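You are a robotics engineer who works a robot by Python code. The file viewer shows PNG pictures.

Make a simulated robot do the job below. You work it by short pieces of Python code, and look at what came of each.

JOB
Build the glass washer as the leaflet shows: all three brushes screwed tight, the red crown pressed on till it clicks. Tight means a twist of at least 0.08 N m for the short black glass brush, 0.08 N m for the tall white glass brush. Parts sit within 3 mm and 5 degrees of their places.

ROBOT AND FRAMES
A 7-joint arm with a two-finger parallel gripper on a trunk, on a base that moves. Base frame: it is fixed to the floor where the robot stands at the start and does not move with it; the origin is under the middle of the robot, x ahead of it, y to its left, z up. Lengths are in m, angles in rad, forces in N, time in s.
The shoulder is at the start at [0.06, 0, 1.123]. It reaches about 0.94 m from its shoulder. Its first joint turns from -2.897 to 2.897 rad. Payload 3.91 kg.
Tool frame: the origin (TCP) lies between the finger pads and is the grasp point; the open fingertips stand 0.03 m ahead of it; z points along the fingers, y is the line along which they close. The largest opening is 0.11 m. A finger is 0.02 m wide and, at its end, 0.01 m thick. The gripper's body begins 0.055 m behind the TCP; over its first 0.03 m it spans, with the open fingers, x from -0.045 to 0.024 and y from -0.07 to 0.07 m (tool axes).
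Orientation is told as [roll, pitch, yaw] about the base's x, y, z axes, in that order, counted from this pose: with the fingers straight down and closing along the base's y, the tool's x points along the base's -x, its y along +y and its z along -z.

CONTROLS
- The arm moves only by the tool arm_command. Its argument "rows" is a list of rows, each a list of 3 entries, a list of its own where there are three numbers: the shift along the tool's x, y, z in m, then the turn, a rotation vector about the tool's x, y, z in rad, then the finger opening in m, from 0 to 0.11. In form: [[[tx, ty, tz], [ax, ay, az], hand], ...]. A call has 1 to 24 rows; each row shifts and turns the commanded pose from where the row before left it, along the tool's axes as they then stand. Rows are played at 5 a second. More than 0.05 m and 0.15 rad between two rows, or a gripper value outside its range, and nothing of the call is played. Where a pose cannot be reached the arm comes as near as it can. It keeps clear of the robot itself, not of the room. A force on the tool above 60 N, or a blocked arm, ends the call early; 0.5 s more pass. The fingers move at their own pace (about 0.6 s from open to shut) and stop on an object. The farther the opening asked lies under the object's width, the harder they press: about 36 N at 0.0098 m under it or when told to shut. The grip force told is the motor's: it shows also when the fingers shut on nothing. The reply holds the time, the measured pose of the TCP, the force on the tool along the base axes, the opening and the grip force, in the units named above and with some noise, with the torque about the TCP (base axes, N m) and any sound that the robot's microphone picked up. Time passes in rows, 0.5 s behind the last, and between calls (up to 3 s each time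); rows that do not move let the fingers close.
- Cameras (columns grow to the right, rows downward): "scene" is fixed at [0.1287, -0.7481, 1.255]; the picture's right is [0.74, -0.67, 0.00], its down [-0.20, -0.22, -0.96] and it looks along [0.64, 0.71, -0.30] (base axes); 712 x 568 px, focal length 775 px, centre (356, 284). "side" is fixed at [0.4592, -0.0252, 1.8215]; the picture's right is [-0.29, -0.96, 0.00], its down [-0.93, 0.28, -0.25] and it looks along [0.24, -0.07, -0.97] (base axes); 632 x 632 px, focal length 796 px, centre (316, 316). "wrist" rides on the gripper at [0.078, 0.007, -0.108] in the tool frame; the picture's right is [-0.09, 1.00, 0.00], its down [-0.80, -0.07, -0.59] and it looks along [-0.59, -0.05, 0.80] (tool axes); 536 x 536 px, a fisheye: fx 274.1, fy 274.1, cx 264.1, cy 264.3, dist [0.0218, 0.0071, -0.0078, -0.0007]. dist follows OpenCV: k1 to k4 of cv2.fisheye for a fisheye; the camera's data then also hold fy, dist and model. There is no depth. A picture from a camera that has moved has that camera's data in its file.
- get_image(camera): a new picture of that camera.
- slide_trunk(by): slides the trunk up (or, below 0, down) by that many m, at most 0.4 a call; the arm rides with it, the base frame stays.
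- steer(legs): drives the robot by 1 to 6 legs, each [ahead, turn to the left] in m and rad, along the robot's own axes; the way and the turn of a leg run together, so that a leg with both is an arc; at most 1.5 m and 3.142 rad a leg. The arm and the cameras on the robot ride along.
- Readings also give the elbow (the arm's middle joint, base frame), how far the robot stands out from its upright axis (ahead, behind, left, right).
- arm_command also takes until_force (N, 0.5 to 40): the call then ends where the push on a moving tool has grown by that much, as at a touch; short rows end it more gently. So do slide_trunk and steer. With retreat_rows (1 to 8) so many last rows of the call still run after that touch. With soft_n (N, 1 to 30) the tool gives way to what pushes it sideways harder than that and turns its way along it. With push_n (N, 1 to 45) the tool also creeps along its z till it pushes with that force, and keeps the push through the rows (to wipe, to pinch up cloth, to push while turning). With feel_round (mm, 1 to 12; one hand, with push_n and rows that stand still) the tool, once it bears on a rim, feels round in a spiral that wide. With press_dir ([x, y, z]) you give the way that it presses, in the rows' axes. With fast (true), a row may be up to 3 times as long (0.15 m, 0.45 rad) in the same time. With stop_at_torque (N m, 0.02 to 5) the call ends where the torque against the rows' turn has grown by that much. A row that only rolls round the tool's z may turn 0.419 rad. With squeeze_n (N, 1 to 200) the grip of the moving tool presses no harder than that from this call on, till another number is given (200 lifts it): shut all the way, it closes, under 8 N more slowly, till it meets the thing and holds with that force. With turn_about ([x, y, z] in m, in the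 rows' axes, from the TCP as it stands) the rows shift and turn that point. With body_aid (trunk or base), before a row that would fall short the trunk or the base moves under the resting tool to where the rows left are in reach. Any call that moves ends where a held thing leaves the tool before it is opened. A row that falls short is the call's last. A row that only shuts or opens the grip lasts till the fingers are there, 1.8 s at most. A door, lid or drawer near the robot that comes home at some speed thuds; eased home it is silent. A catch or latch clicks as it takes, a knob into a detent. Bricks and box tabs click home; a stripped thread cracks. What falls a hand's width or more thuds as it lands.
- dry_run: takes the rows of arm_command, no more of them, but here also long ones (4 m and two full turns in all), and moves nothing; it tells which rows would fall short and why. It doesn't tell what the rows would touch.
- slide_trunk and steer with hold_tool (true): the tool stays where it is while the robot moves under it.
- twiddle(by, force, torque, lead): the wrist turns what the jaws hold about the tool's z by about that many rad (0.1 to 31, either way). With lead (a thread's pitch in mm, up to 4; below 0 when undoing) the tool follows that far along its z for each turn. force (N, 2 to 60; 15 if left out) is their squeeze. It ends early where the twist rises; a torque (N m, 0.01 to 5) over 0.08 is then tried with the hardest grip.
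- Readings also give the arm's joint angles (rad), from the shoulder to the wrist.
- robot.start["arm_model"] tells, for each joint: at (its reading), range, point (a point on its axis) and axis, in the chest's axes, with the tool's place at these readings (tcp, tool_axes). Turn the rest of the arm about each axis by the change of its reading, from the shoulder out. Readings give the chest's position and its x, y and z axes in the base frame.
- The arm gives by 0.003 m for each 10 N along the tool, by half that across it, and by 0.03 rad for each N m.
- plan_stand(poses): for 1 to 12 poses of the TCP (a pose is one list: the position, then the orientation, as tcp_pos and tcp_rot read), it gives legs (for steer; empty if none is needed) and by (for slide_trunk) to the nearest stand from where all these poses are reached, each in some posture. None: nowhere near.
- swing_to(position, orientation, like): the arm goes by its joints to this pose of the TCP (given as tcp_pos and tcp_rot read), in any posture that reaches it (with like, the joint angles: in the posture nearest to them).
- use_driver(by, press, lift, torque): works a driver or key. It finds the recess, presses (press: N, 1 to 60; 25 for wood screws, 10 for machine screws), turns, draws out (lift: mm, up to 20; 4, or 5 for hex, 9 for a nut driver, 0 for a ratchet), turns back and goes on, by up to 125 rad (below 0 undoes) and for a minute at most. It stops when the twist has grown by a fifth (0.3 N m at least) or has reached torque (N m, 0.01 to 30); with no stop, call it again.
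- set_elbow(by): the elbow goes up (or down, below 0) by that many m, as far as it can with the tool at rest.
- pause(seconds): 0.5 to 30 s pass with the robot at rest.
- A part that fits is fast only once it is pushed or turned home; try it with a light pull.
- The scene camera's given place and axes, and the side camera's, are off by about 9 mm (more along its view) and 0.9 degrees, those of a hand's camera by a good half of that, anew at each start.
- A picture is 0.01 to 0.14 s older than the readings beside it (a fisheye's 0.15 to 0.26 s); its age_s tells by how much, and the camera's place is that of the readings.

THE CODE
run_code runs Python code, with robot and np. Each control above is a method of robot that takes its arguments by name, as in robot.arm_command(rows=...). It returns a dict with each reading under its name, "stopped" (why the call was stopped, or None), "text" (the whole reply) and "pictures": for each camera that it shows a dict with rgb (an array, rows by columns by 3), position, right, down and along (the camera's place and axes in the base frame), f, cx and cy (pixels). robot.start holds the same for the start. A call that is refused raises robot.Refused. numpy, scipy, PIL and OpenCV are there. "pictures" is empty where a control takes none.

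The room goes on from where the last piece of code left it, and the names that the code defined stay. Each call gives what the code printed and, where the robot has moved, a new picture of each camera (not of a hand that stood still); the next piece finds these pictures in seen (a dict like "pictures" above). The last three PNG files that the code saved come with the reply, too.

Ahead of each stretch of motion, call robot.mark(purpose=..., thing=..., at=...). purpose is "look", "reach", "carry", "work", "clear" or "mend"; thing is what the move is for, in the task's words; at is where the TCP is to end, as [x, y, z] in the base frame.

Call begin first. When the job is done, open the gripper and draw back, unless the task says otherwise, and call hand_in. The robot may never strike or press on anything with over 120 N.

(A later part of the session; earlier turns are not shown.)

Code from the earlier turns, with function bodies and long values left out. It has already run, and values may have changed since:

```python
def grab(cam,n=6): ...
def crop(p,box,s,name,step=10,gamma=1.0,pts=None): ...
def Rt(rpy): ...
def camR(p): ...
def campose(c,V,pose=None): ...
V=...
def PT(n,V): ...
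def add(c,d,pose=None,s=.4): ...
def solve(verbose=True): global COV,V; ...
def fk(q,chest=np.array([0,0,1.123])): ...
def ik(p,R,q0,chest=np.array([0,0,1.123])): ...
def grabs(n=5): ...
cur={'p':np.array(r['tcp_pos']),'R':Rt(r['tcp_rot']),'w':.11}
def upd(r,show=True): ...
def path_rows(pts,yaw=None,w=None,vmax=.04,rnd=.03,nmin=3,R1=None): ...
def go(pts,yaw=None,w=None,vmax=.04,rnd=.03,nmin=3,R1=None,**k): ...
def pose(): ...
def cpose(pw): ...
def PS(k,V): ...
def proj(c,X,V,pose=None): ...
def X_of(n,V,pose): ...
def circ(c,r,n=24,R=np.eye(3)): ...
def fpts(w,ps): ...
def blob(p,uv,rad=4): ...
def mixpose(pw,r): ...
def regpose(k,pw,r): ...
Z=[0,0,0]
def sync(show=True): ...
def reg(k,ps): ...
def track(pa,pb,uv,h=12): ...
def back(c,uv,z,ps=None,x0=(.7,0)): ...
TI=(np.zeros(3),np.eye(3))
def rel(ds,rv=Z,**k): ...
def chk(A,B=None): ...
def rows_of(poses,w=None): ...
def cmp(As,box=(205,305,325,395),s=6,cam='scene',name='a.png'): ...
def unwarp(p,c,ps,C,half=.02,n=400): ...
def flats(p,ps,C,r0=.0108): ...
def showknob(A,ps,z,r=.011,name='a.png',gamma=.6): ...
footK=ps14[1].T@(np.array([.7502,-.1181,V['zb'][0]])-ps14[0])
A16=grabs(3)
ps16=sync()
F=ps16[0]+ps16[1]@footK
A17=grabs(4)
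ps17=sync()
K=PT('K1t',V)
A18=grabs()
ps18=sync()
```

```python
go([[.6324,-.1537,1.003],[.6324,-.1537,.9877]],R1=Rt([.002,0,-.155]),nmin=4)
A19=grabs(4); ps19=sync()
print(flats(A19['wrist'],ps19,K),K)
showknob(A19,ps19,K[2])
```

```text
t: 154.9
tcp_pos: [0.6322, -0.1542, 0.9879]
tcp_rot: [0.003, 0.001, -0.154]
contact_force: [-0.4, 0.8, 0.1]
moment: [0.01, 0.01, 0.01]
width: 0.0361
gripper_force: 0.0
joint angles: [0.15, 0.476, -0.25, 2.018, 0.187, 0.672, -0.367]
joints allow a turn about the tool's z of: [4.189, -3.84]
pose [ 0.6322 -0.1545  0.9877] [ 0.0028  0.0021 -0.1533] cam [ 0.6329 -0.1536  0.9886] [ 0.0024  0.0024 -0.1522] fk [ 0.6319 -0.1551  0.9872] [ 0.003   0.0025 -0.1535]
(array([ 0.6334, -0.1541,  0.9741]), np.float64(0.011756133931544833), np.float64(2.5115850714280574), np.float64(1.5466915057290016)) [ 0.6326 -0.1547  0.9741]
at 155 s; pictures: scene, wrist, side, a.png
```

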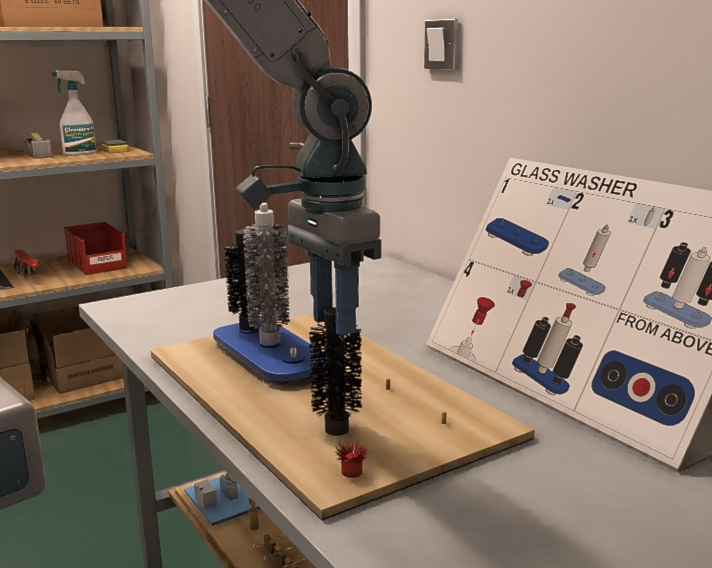

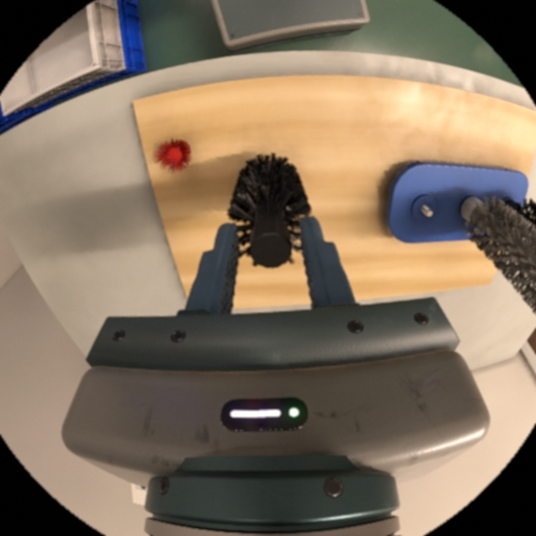

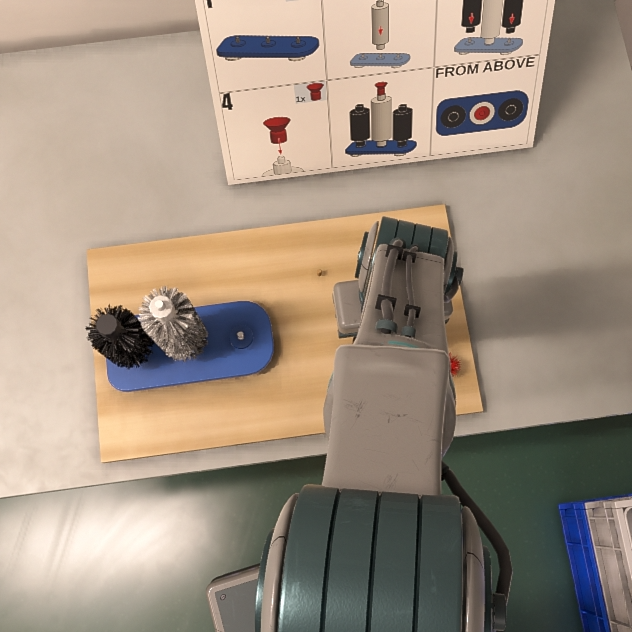

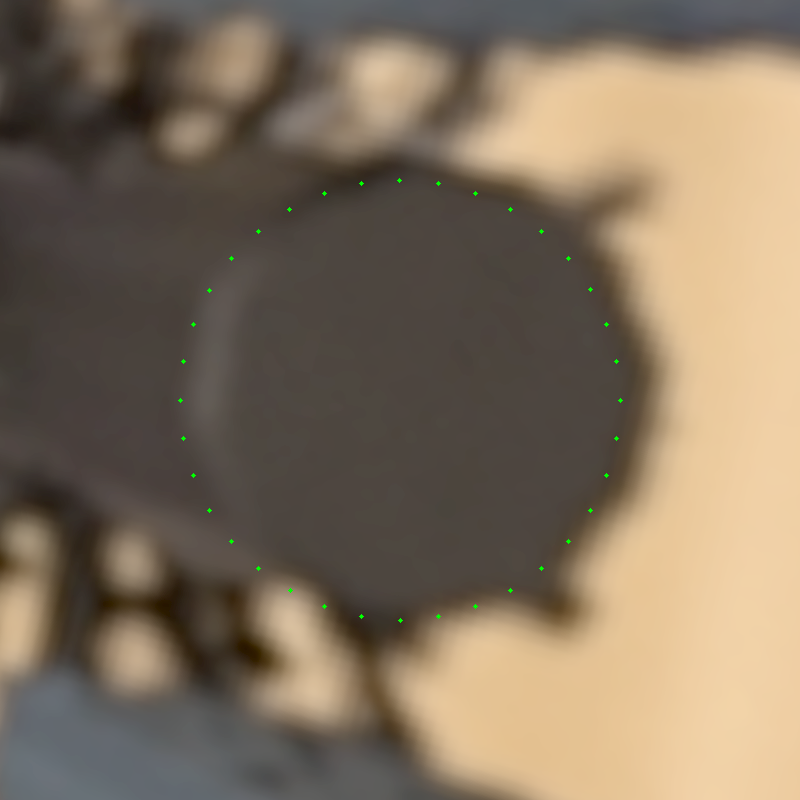

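```python
r=upd(robot.arm_command(rows=[[(cur['R'].T@[.0007,.0003,0]).tolist(),Z,0.0],[Z,Z,0.0]],squeeze_n=30)); cur['w']=0.0
A20=grabs(3); ps20=sync()
showknob(A20,ps20,K[2],name='c.png')
assert .018<r['width']<.026 and r['gripper_force']>20
footK=ps20[1].T@(np.array([.633,-.1543,V['zb'][0]])-ps20[0]); print('foot',footK)
R1=Rt([0.002,0.002,-.154]); T3=PT('S3',V)-R1@footK; print(T3)
robot.mark(purpose="carry",thing="second short black glass brush",at=(T3-[0,0,.008]).tolist())
go([np.r_[ps20[0][:2],1.05],np.r_[T3[:2],1.05],T3+[0,0,.005]],R1=R1,rnd=.03,vmax=.028)
A21=grabs(); ps21=sync(); F=ps21[0]+ps21[1]@footK; print(F,PT('S3',V))
crop(A21['scene'],(265,320,320,370),16,'b.png',gamma=.7,pts=proj('scene',np.r_[circ(F,.0137),[PT('S3',V)]],V))
X=np.array([PT(n,V) for n in['K1b','K2b','cnr','cfr','cnl','cfl','S3','Ct']]); X=np.r_[X,circ(PT('B2',V)+[0,0,V['h'][1]],.0113)]
crop(A21['wrist'],(30,50,460,330),3,'a.png',gamma=.7,pts=proj('wrist',X,V,ps21))
```

```text
t: 155.8
tcp_pos: [0.6325, -0.1532, 0.9873]
tcp_rot: [0.003, 0.001, -0.154]
contact_force: [0.2, 0.2, -0.2]
moment: [-0.01, 0.0, 0.0]
width: 0.0228
gripper_force: 27.8
joint angles: [0.148, 0.476, -0.25, 2.016, 0.187, 0.672, -0.363]
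joints allow a turn about the tool's z of: [4.189, -3.84]
pose [ 0.633  -0.1541  0.9875] [ 0.0025  0.001  -0.1544] cam [ 0.6332 -0.1542  0.9874] [ 0.0021  0.002  -0.153 ] fk [ 0.6331 -0.1546  0.9877] [ 0.0025  0.0005 -0.1553]
foot [-0.0002 -0.0006  0.1558]
[0.6928 0.0019 1.0251]
t: 158.7
tcp_pos: [0.6914, 0.0016, 1.0294]
tcp_rot: [0.003, 0.001, -0.154]
contact_force: [-0.3, 0.1, -0.1]
moment: [-0.03, 0.06, -0.01]
width: 0.0228
gripper_force: 27.6
joint angles: [-0.157, 0.459, -0.197, 1.878, 0.124, 0.819, 0.051]
joints allow a turn about the tool's z of: [3.665, -4.014]
pose [0.6917 0.0012 1.0297] [ 0.0034  0.0026 -0.1551] cam [0.6923 0.0011 1.0303] [ 0.0041  0.0029 -0.1541] fk [0.6915 0.001  1.0296] [ 0.0032  0.0033 -0.1562]
[0.6914 0.0012 0.8739] [0.6927 0.0017 0.8693]
at 159 s; pictures: scene, wrist, side, c.png, b.png, a.png
```

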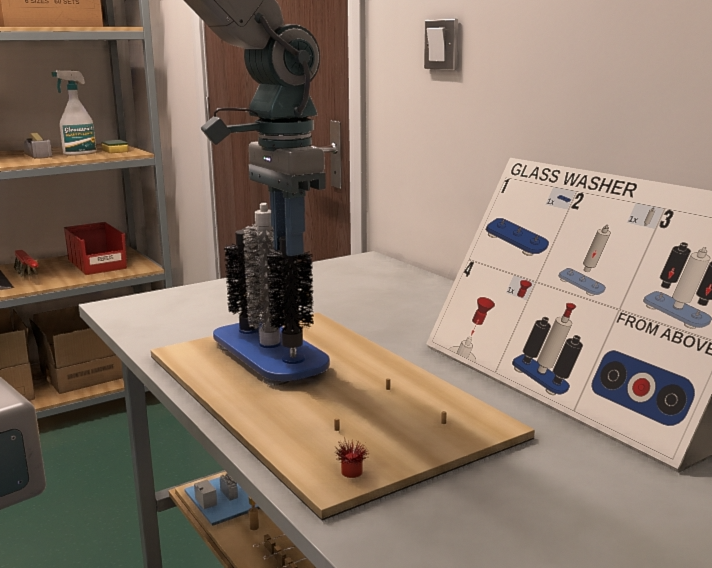

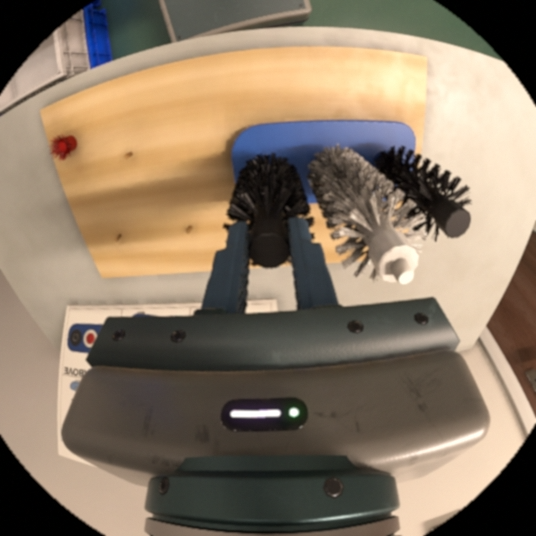

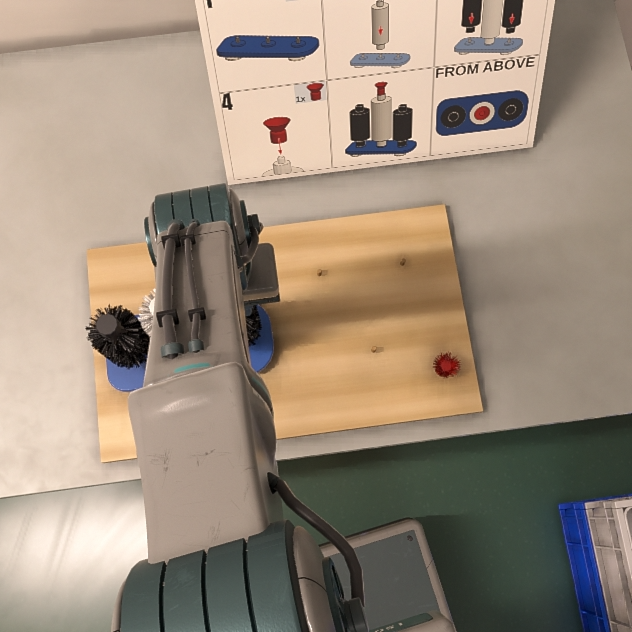

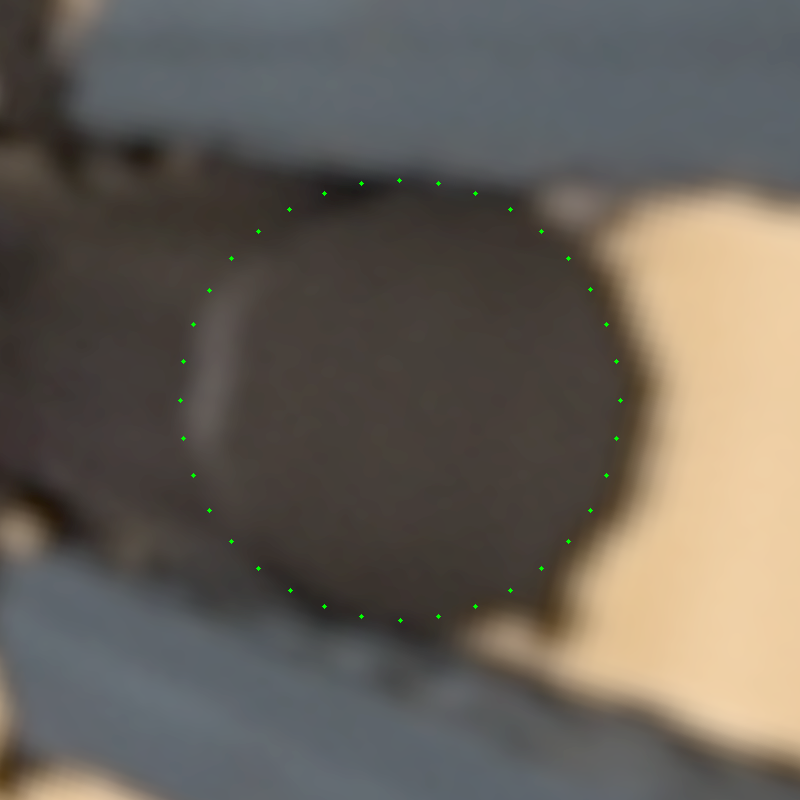

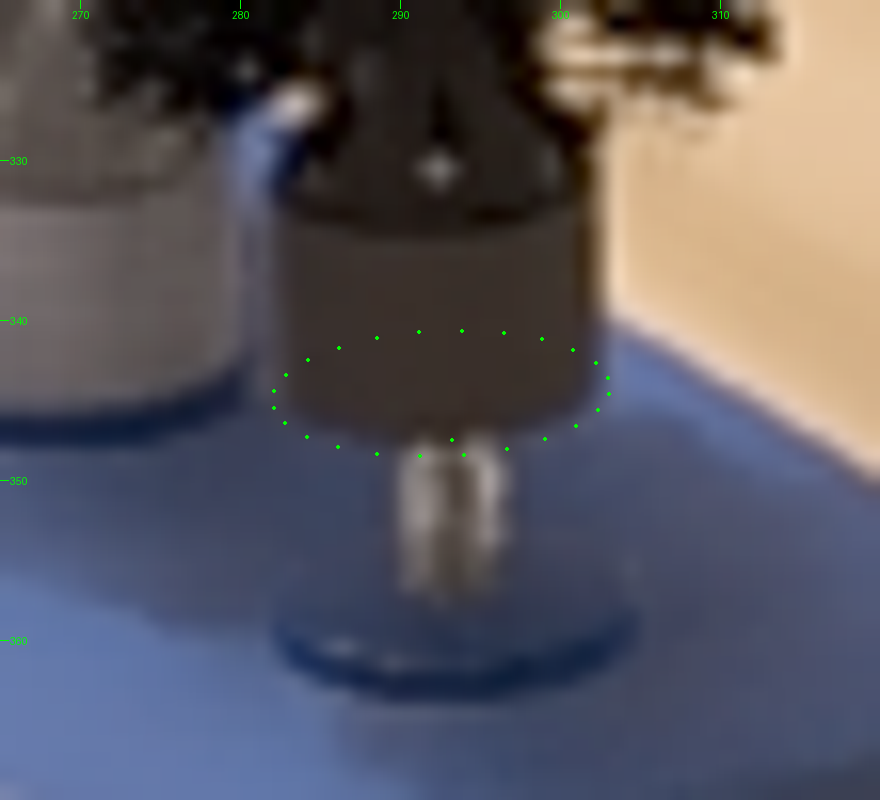

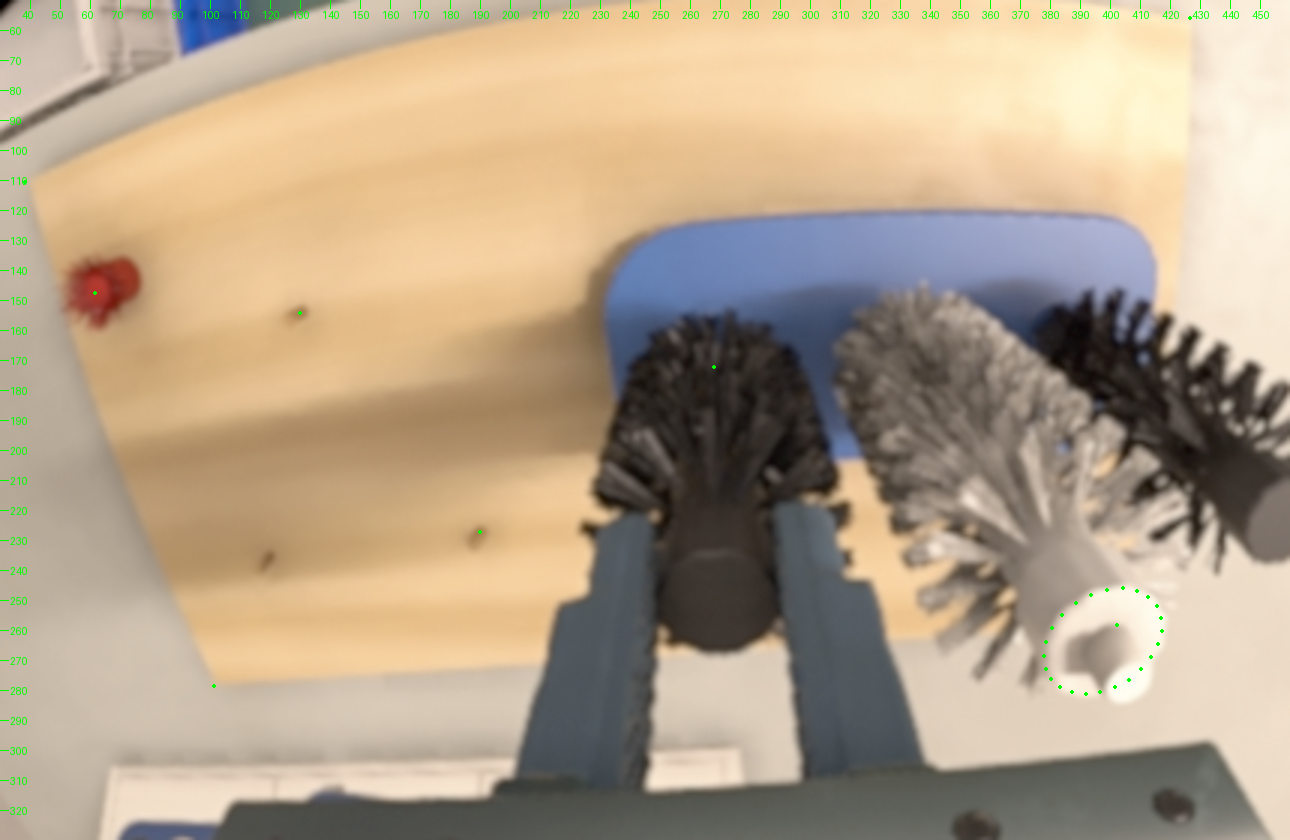

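```python
rel([[.001,.0002,-.002]]+[[0,0,-.002]]*8,until_force=4)
A22=grabs(3); ps22=sync(); F=ps22[0]+ps22[1]@footK; print(F,PT('S3',V)); chk(A22,A18)
crop(A22['scene'],(265,320,320,370),16,'b.png',gamma=.7,pts=proj('scene',np.r_[circ(F,.0137),[PT('S3',V)]],V))
```

```text
t: 161.1
tcp_pos: [0.6933, 0.0024, 1.016]
tcp_rot: [0.002, 0.001, -0.154]
contact_force: [-0.5, -0.1, 0.9]
moment: [0.02, -0.04, -0.02]
width: 0.0228
gripper_force: 28.0
joint angles: [-0.182, 0.485, -0.227, 1.887, 0.152, 0.789, 0.028]
joints allow a turn about the tool's z of: [3.665, -4.014]
stopped in row 9: the force on the tool changed by as much as was asked; the commanded pose now lies on the row's line, as far along as the tool got
pose [0.6924 0.0021 1.0161] [ 0.002   0.0021 -0.1542] cam [0.6923 0.0028 1.0166] [ 0.0019  0.0011 -0.152 ] fk [0.6919 0.0017 1.0159] [ 0.0021  0.0032 -0.1554]
[0.6922 0.0019 0.8603] [0.6927 0.0017 0.8693]
scene [array([0.1042, 0.0637]), array([0.0849, 0.1176]), array([0.0012, 0.007 ]), array([-0.1429, -0.1274]), array([ 0.0114, -0.0042]), array([-1.1505, -0.0298])]
side [array([0.3195, 3.4761]), array([ -36.9124, -110.1445]), array([-11.6438, 140.4172]), array([0.228 , 0.1657]), array([0.023 , 0.0156])]
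at 161 s; pictures: scene, wrist, side, b.png
```

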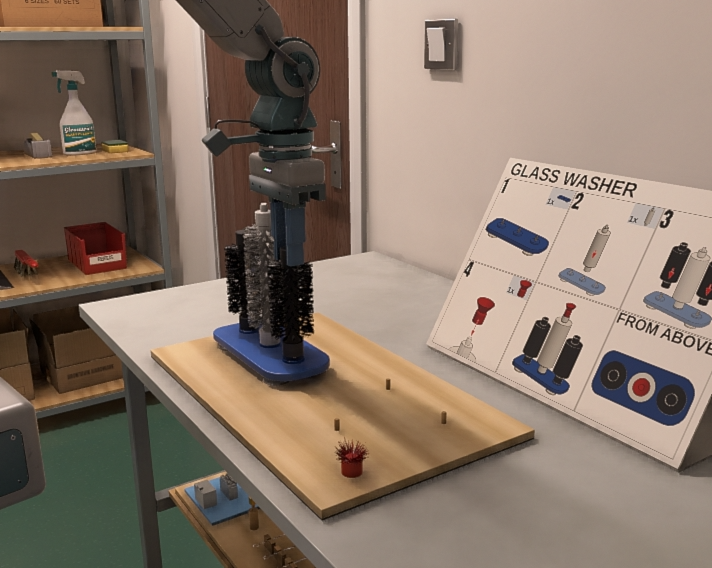

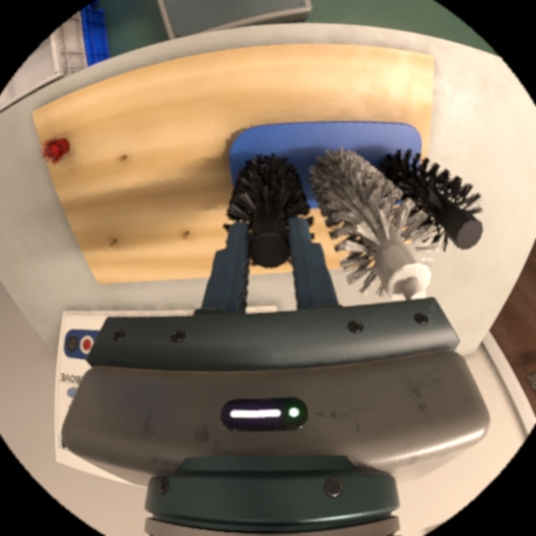

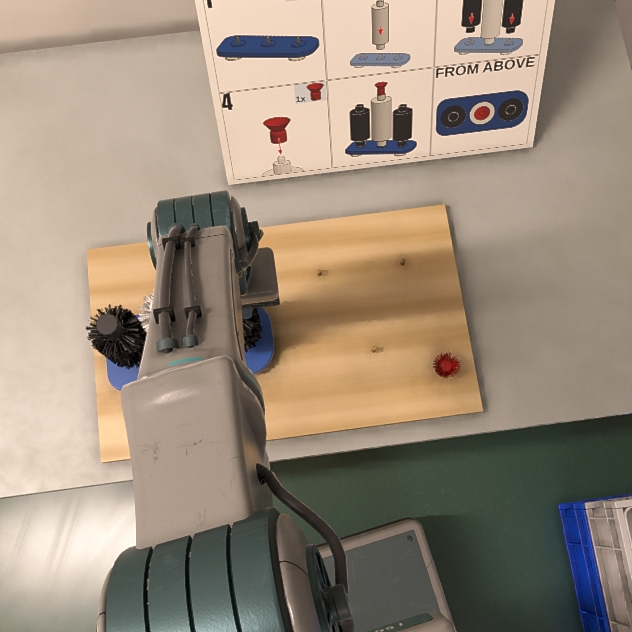

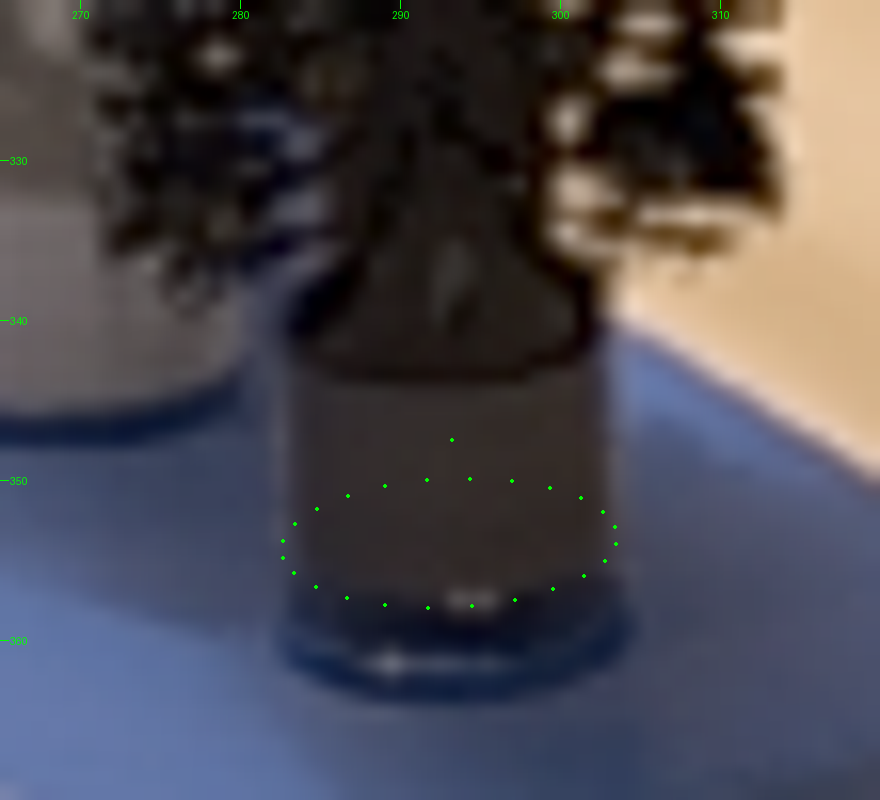

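```python
robot.mark(purpose="work",thing="second short black glass brush",at=[.6927,.002,1.011])
upd(robot.twiddle(by=30,force=15,torque=.13,lead=1.25))
A23=grabs(6); ps23=sync(); chk(A23,A18)
crop(A23['scene'],(265,320,320,370),16,'b.png',gamma=.7,pts=proj('scene',circ(PT('B3',V),.0137),V))
Cb=PT('Cb',V)
crop(A23['scene'],(328,432,376,484),20,'a.png',gamma=.8,pts=proj('scene',np.r_[circ(Cb,.0105),circ(Cb+[0,0,.016],.0105),circ(Cb+[0,0,.026],.017)],V))
showknob(A23,ps23,PT('B1',V)[2]+V['h'][0],name='c.png')
```

```text
t: 219.1
tcp_pos: [0.6948, 0.0017, 1.0118]
tcp_rot: [-0.005, -0.005, -2.306]
contact_force: [-0.4, 1.0, -0.9]
mean force: [0.15, -0.12, 0.16]
moment: [0.0, 0.02, 0.02]
width: 0.0361
gripper_force: 0.0
joint angles: [-0.466, 0.56, -0.6, 1.88, 0.415, 0.836, 1.96]
fingers rolled: 24.662
strokes: 10
stopped: the twist at the wrist rose to the torque asked for
pose [0.6941 0.0013 1.0116] [-0.0053 -0.005  -2.3074] cam [0.6942 0.0009 1.012 ] [-0.0058 -0.0045 -2.3059] fk [0.6937 0.0012 1.0113] [-0.0051 -0.0052 -2.3088]
scene [array([0.0991, 0.0676]), array([0.0734, 0.1295]), array([-0.0048, -0.0011]), array([-0.2627, -0.2062]), array([ 0.014 , -0.0001]), array([-2.4122, -0.2157])]
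side [array([9.9076, 6.2036]), array([ -29.5973, -105.619 ]), array([0.0559, 0.0476]), array([0.2494, 0.1543]), array([0.0799, 0.0198])]
at 219 s; pictures: scene, wrist, side, b.png, a.png, c.png
```

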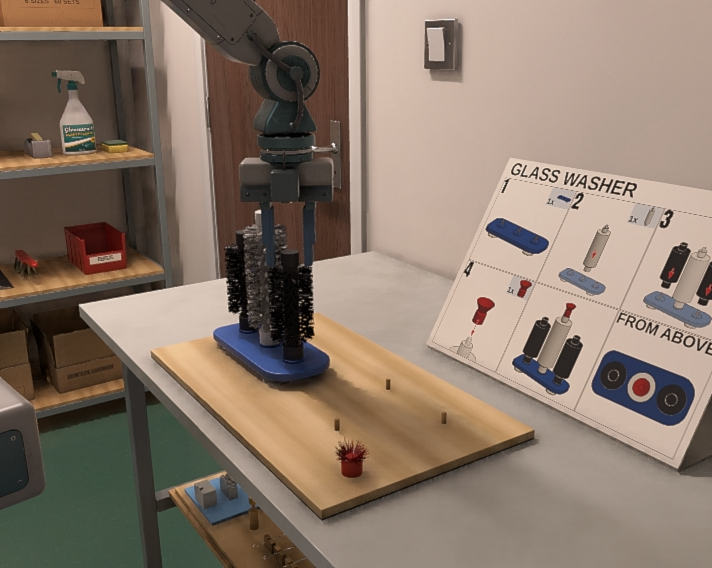

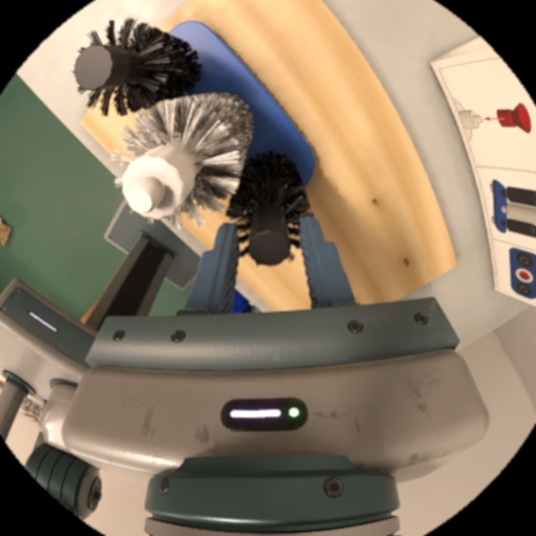

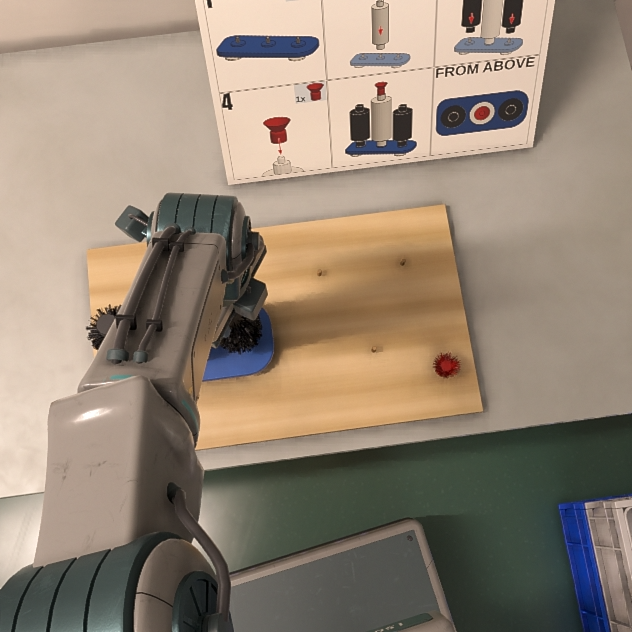

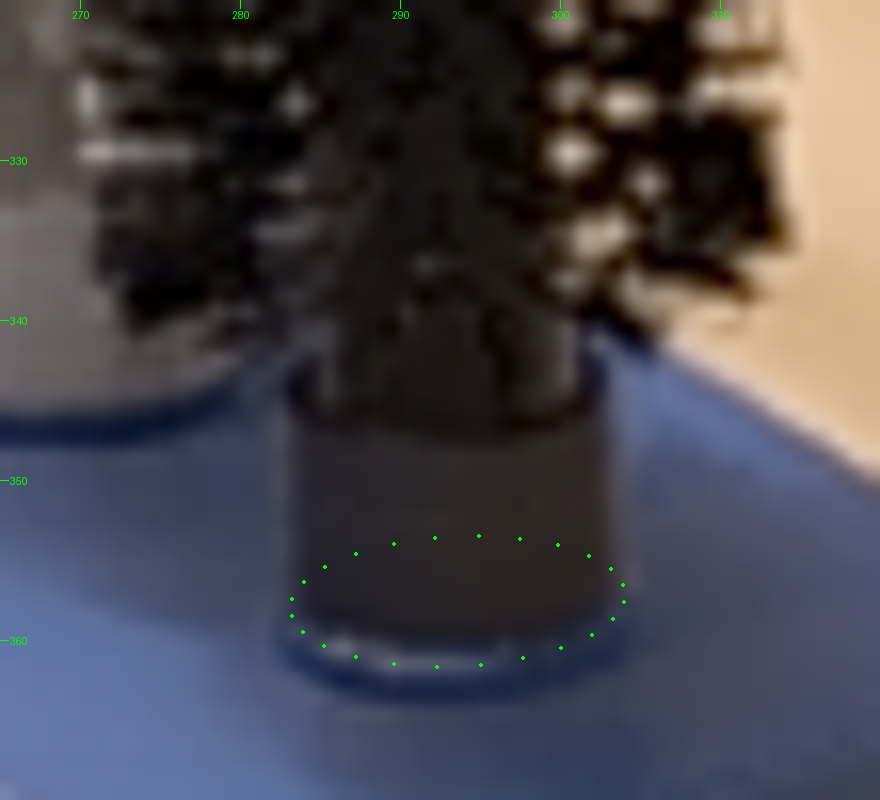

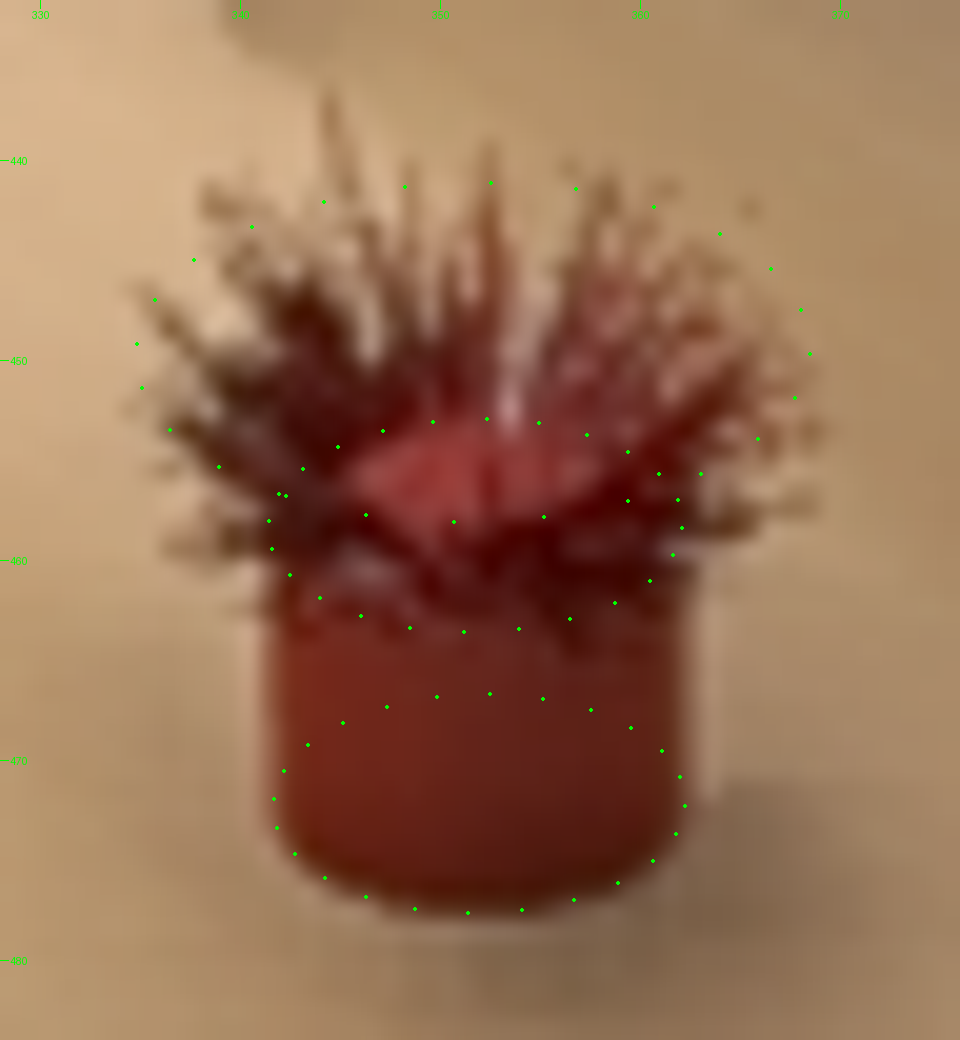

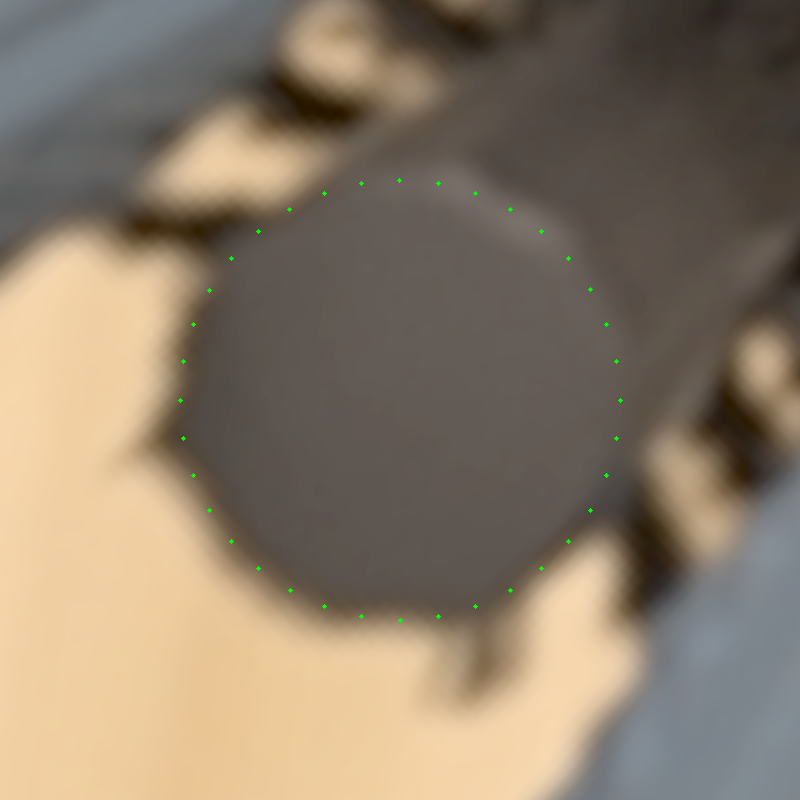

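```python
cur['w']=.036; cur['R']=Rt([-.003,-.003,-2.307])
rows=path_rows([[.694,.0013,1.06],[Cb[0],Cb[1],.99],Cb+[0,0,.072]],yaw=-2.3,rnd=.028,vmax=.038)
for i,rw in enumerate(rows): rw[2]=.036 if i<len(rows)//2 else .05
cur['w']=.05
t=robot.dry_run(rows=rows)['text']; print(t)
```

```text
every row is in reach
at 219 s; pictures: scene, wrist, side
```

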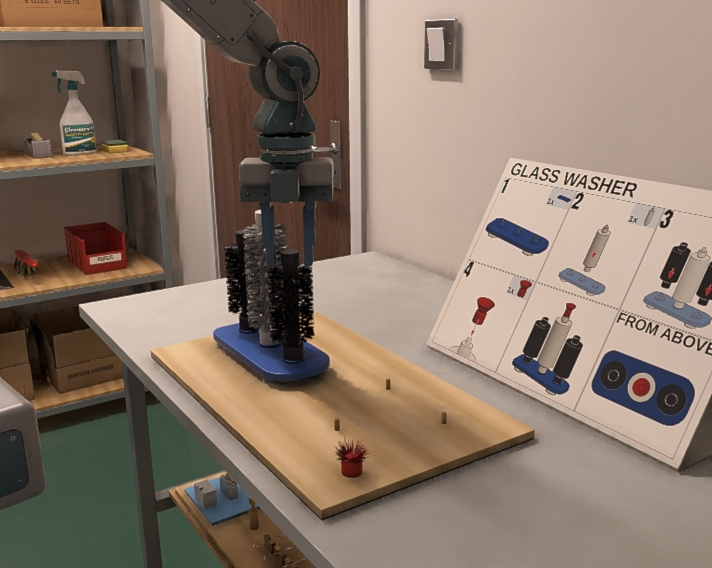

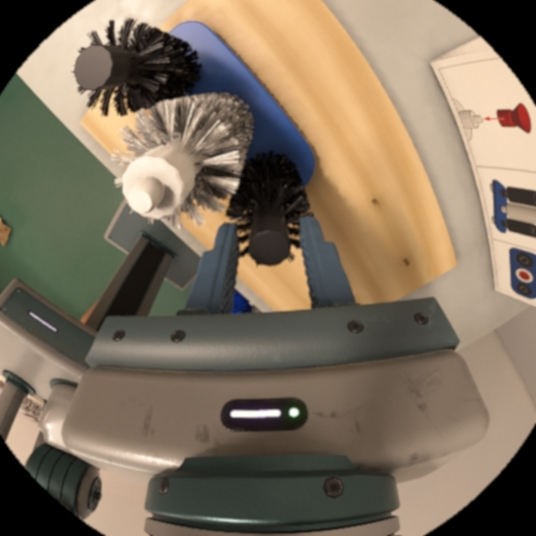

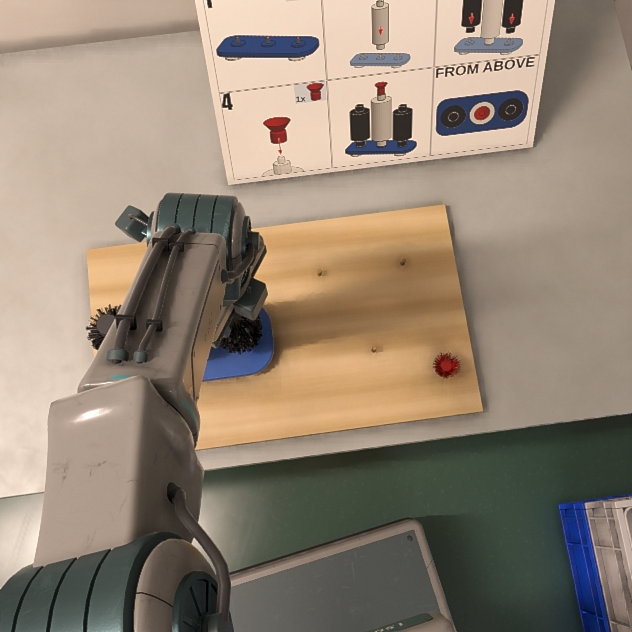

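```python
robot.mark(purpose="reach",thing="red crown",at=(Cb+[0,0,.033]).tolist())
upd(robot.arm_command(rows=rows))
A24=grabs(); ps24=sync()
X=np.r_[circ(Cb,.0105),circ(PT('Ct',V),.0065,12),fpts(.05,ps24)]
crop(A24['scene'],(302,400,402,490),10,'b.png',gamma=.8,pts=proj('scene',X,V))
crop(A24['wrist'],(215,170,325,260),10,'a.png',gamma=.7,pts=proj('wrist',X,V,ps24))
```

```text
t: 222.7
tcp_pos: [0.5831, -0.2303, 0.9049]
tcp_rot: [-0.007, -0.004, -2.297]
contact_force: [0.5, -0.2, 0.2]
moment: [0.0, 0.01, -0.01]
width: 0.0501
gripper_force: 0.1
joint angles: [0.168, 0.684, -0.476, 2.068, 0.6, 0.534, 1.216]
joints allow a turn about the tool's z of: [2.269, -5.76]
pose [ 0.5834 -0.2315  0.9042] [-0.0064 -0.0034 -2.2974] cam [ 0.5843 -0.233   0.9046] [-0.0055 -0.0025 -2.2957] fk [ 0.5831 -0.2315  0.9036] [-0.0066 -0.0035 -2.2985]
at 223 s; pictures: scene, wrist, side, b.png, a.png
```

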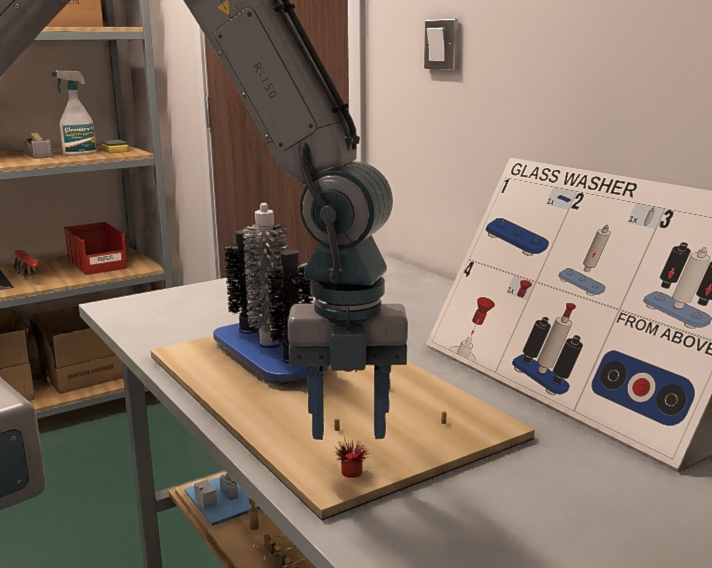

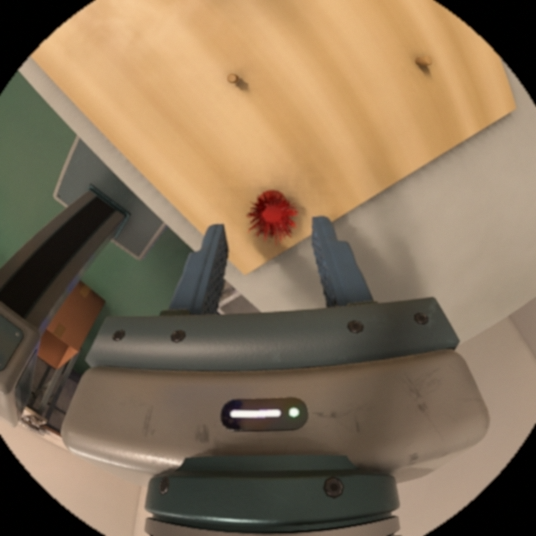

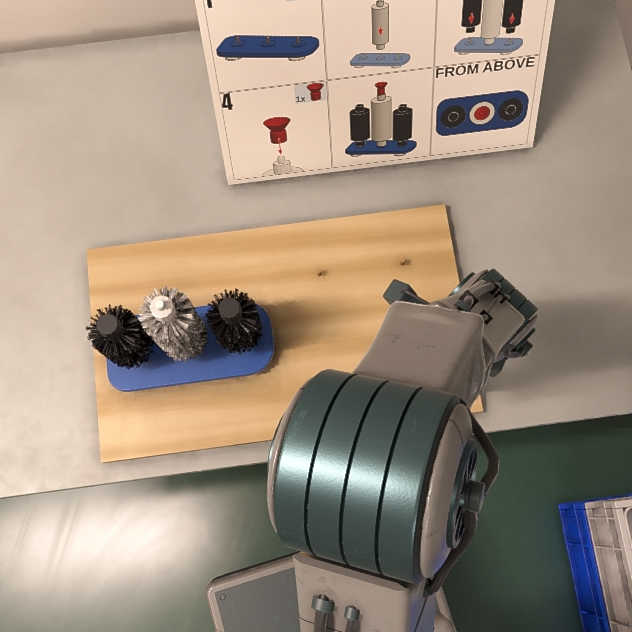

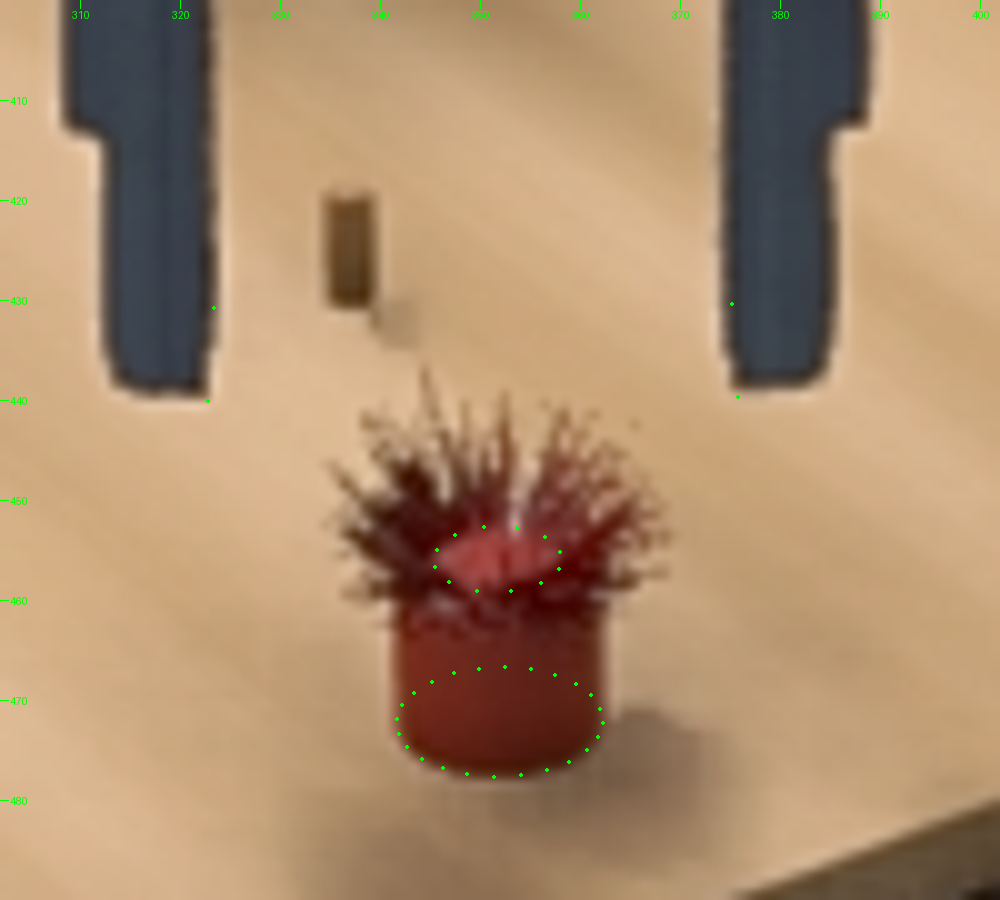

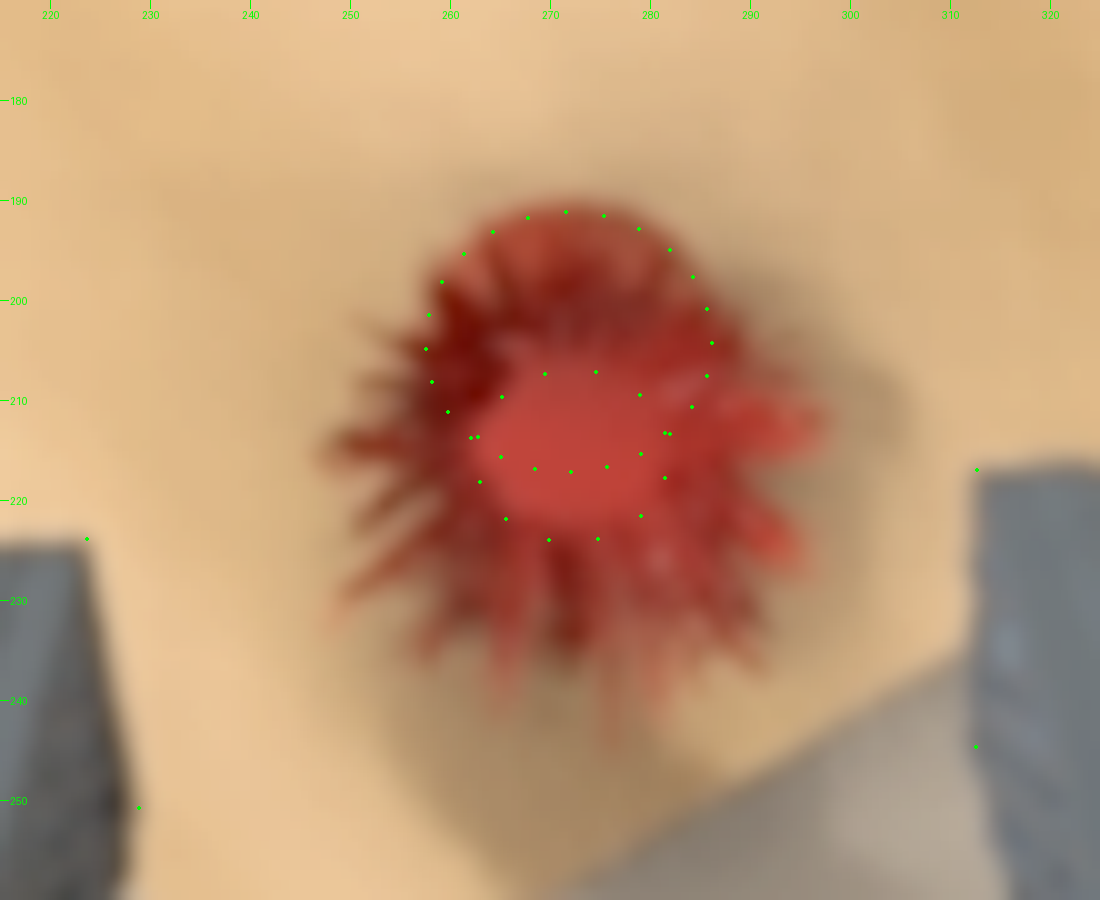

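```python
go([[.5854,-.2322,.888],[.5854,-.2322,.8642]],R1=Rt([-.001,-.001,-2.3]),nmin=5,rnd=.01)
A25=grabs(); ps25=sync()
X=np.r_[circ(Cb,.0105),circ(PT('Ct',V),.0065,12),fpts(.05,ps25)]
crop(A25['scene'],(302,420,402,500),10,'b.png',gamma=.8,pts=proj('scene',X,V))
crop(A25['wrist'],(215,185,325,285),10,'a.png',gamma=.7,pts=proj('wrist',np.r_[circ([0,0,.033],.0105),circ([0,0,.033-.0186],.0065,12)],V,TI))
```

```text
t: 224.1
tcp_pos: [0.5875, -0.2329, 0.8648]
tcp_rot: [0.001, -0.004, -2.298]
contact_force: [0.6, 0.1, -0.4]
moment: [-0.01, -0.02, 0.02]
width: 0.0501
gripper_force: 0.0
joint angles: [0.225, 0.77, -0.401, 2.049, 0.663, 0.45, 1.166]
joints allow a turn about the tool's z of: [2.269, -5.76]
pose [ 0.5871 -0.2335  0.8646] [ 0.0011 -0.0041 -2.299 ] cam [ 0.5868 -0.2352  0.8663] [ 0.0017 -0.0041 -2.2993] fk [ 0.587  -0.2329  0.8636] [ 0.001  -0.0041 -2.2993]
at 224 s; pictures: scene, wrist, side, b.png, a.png
```

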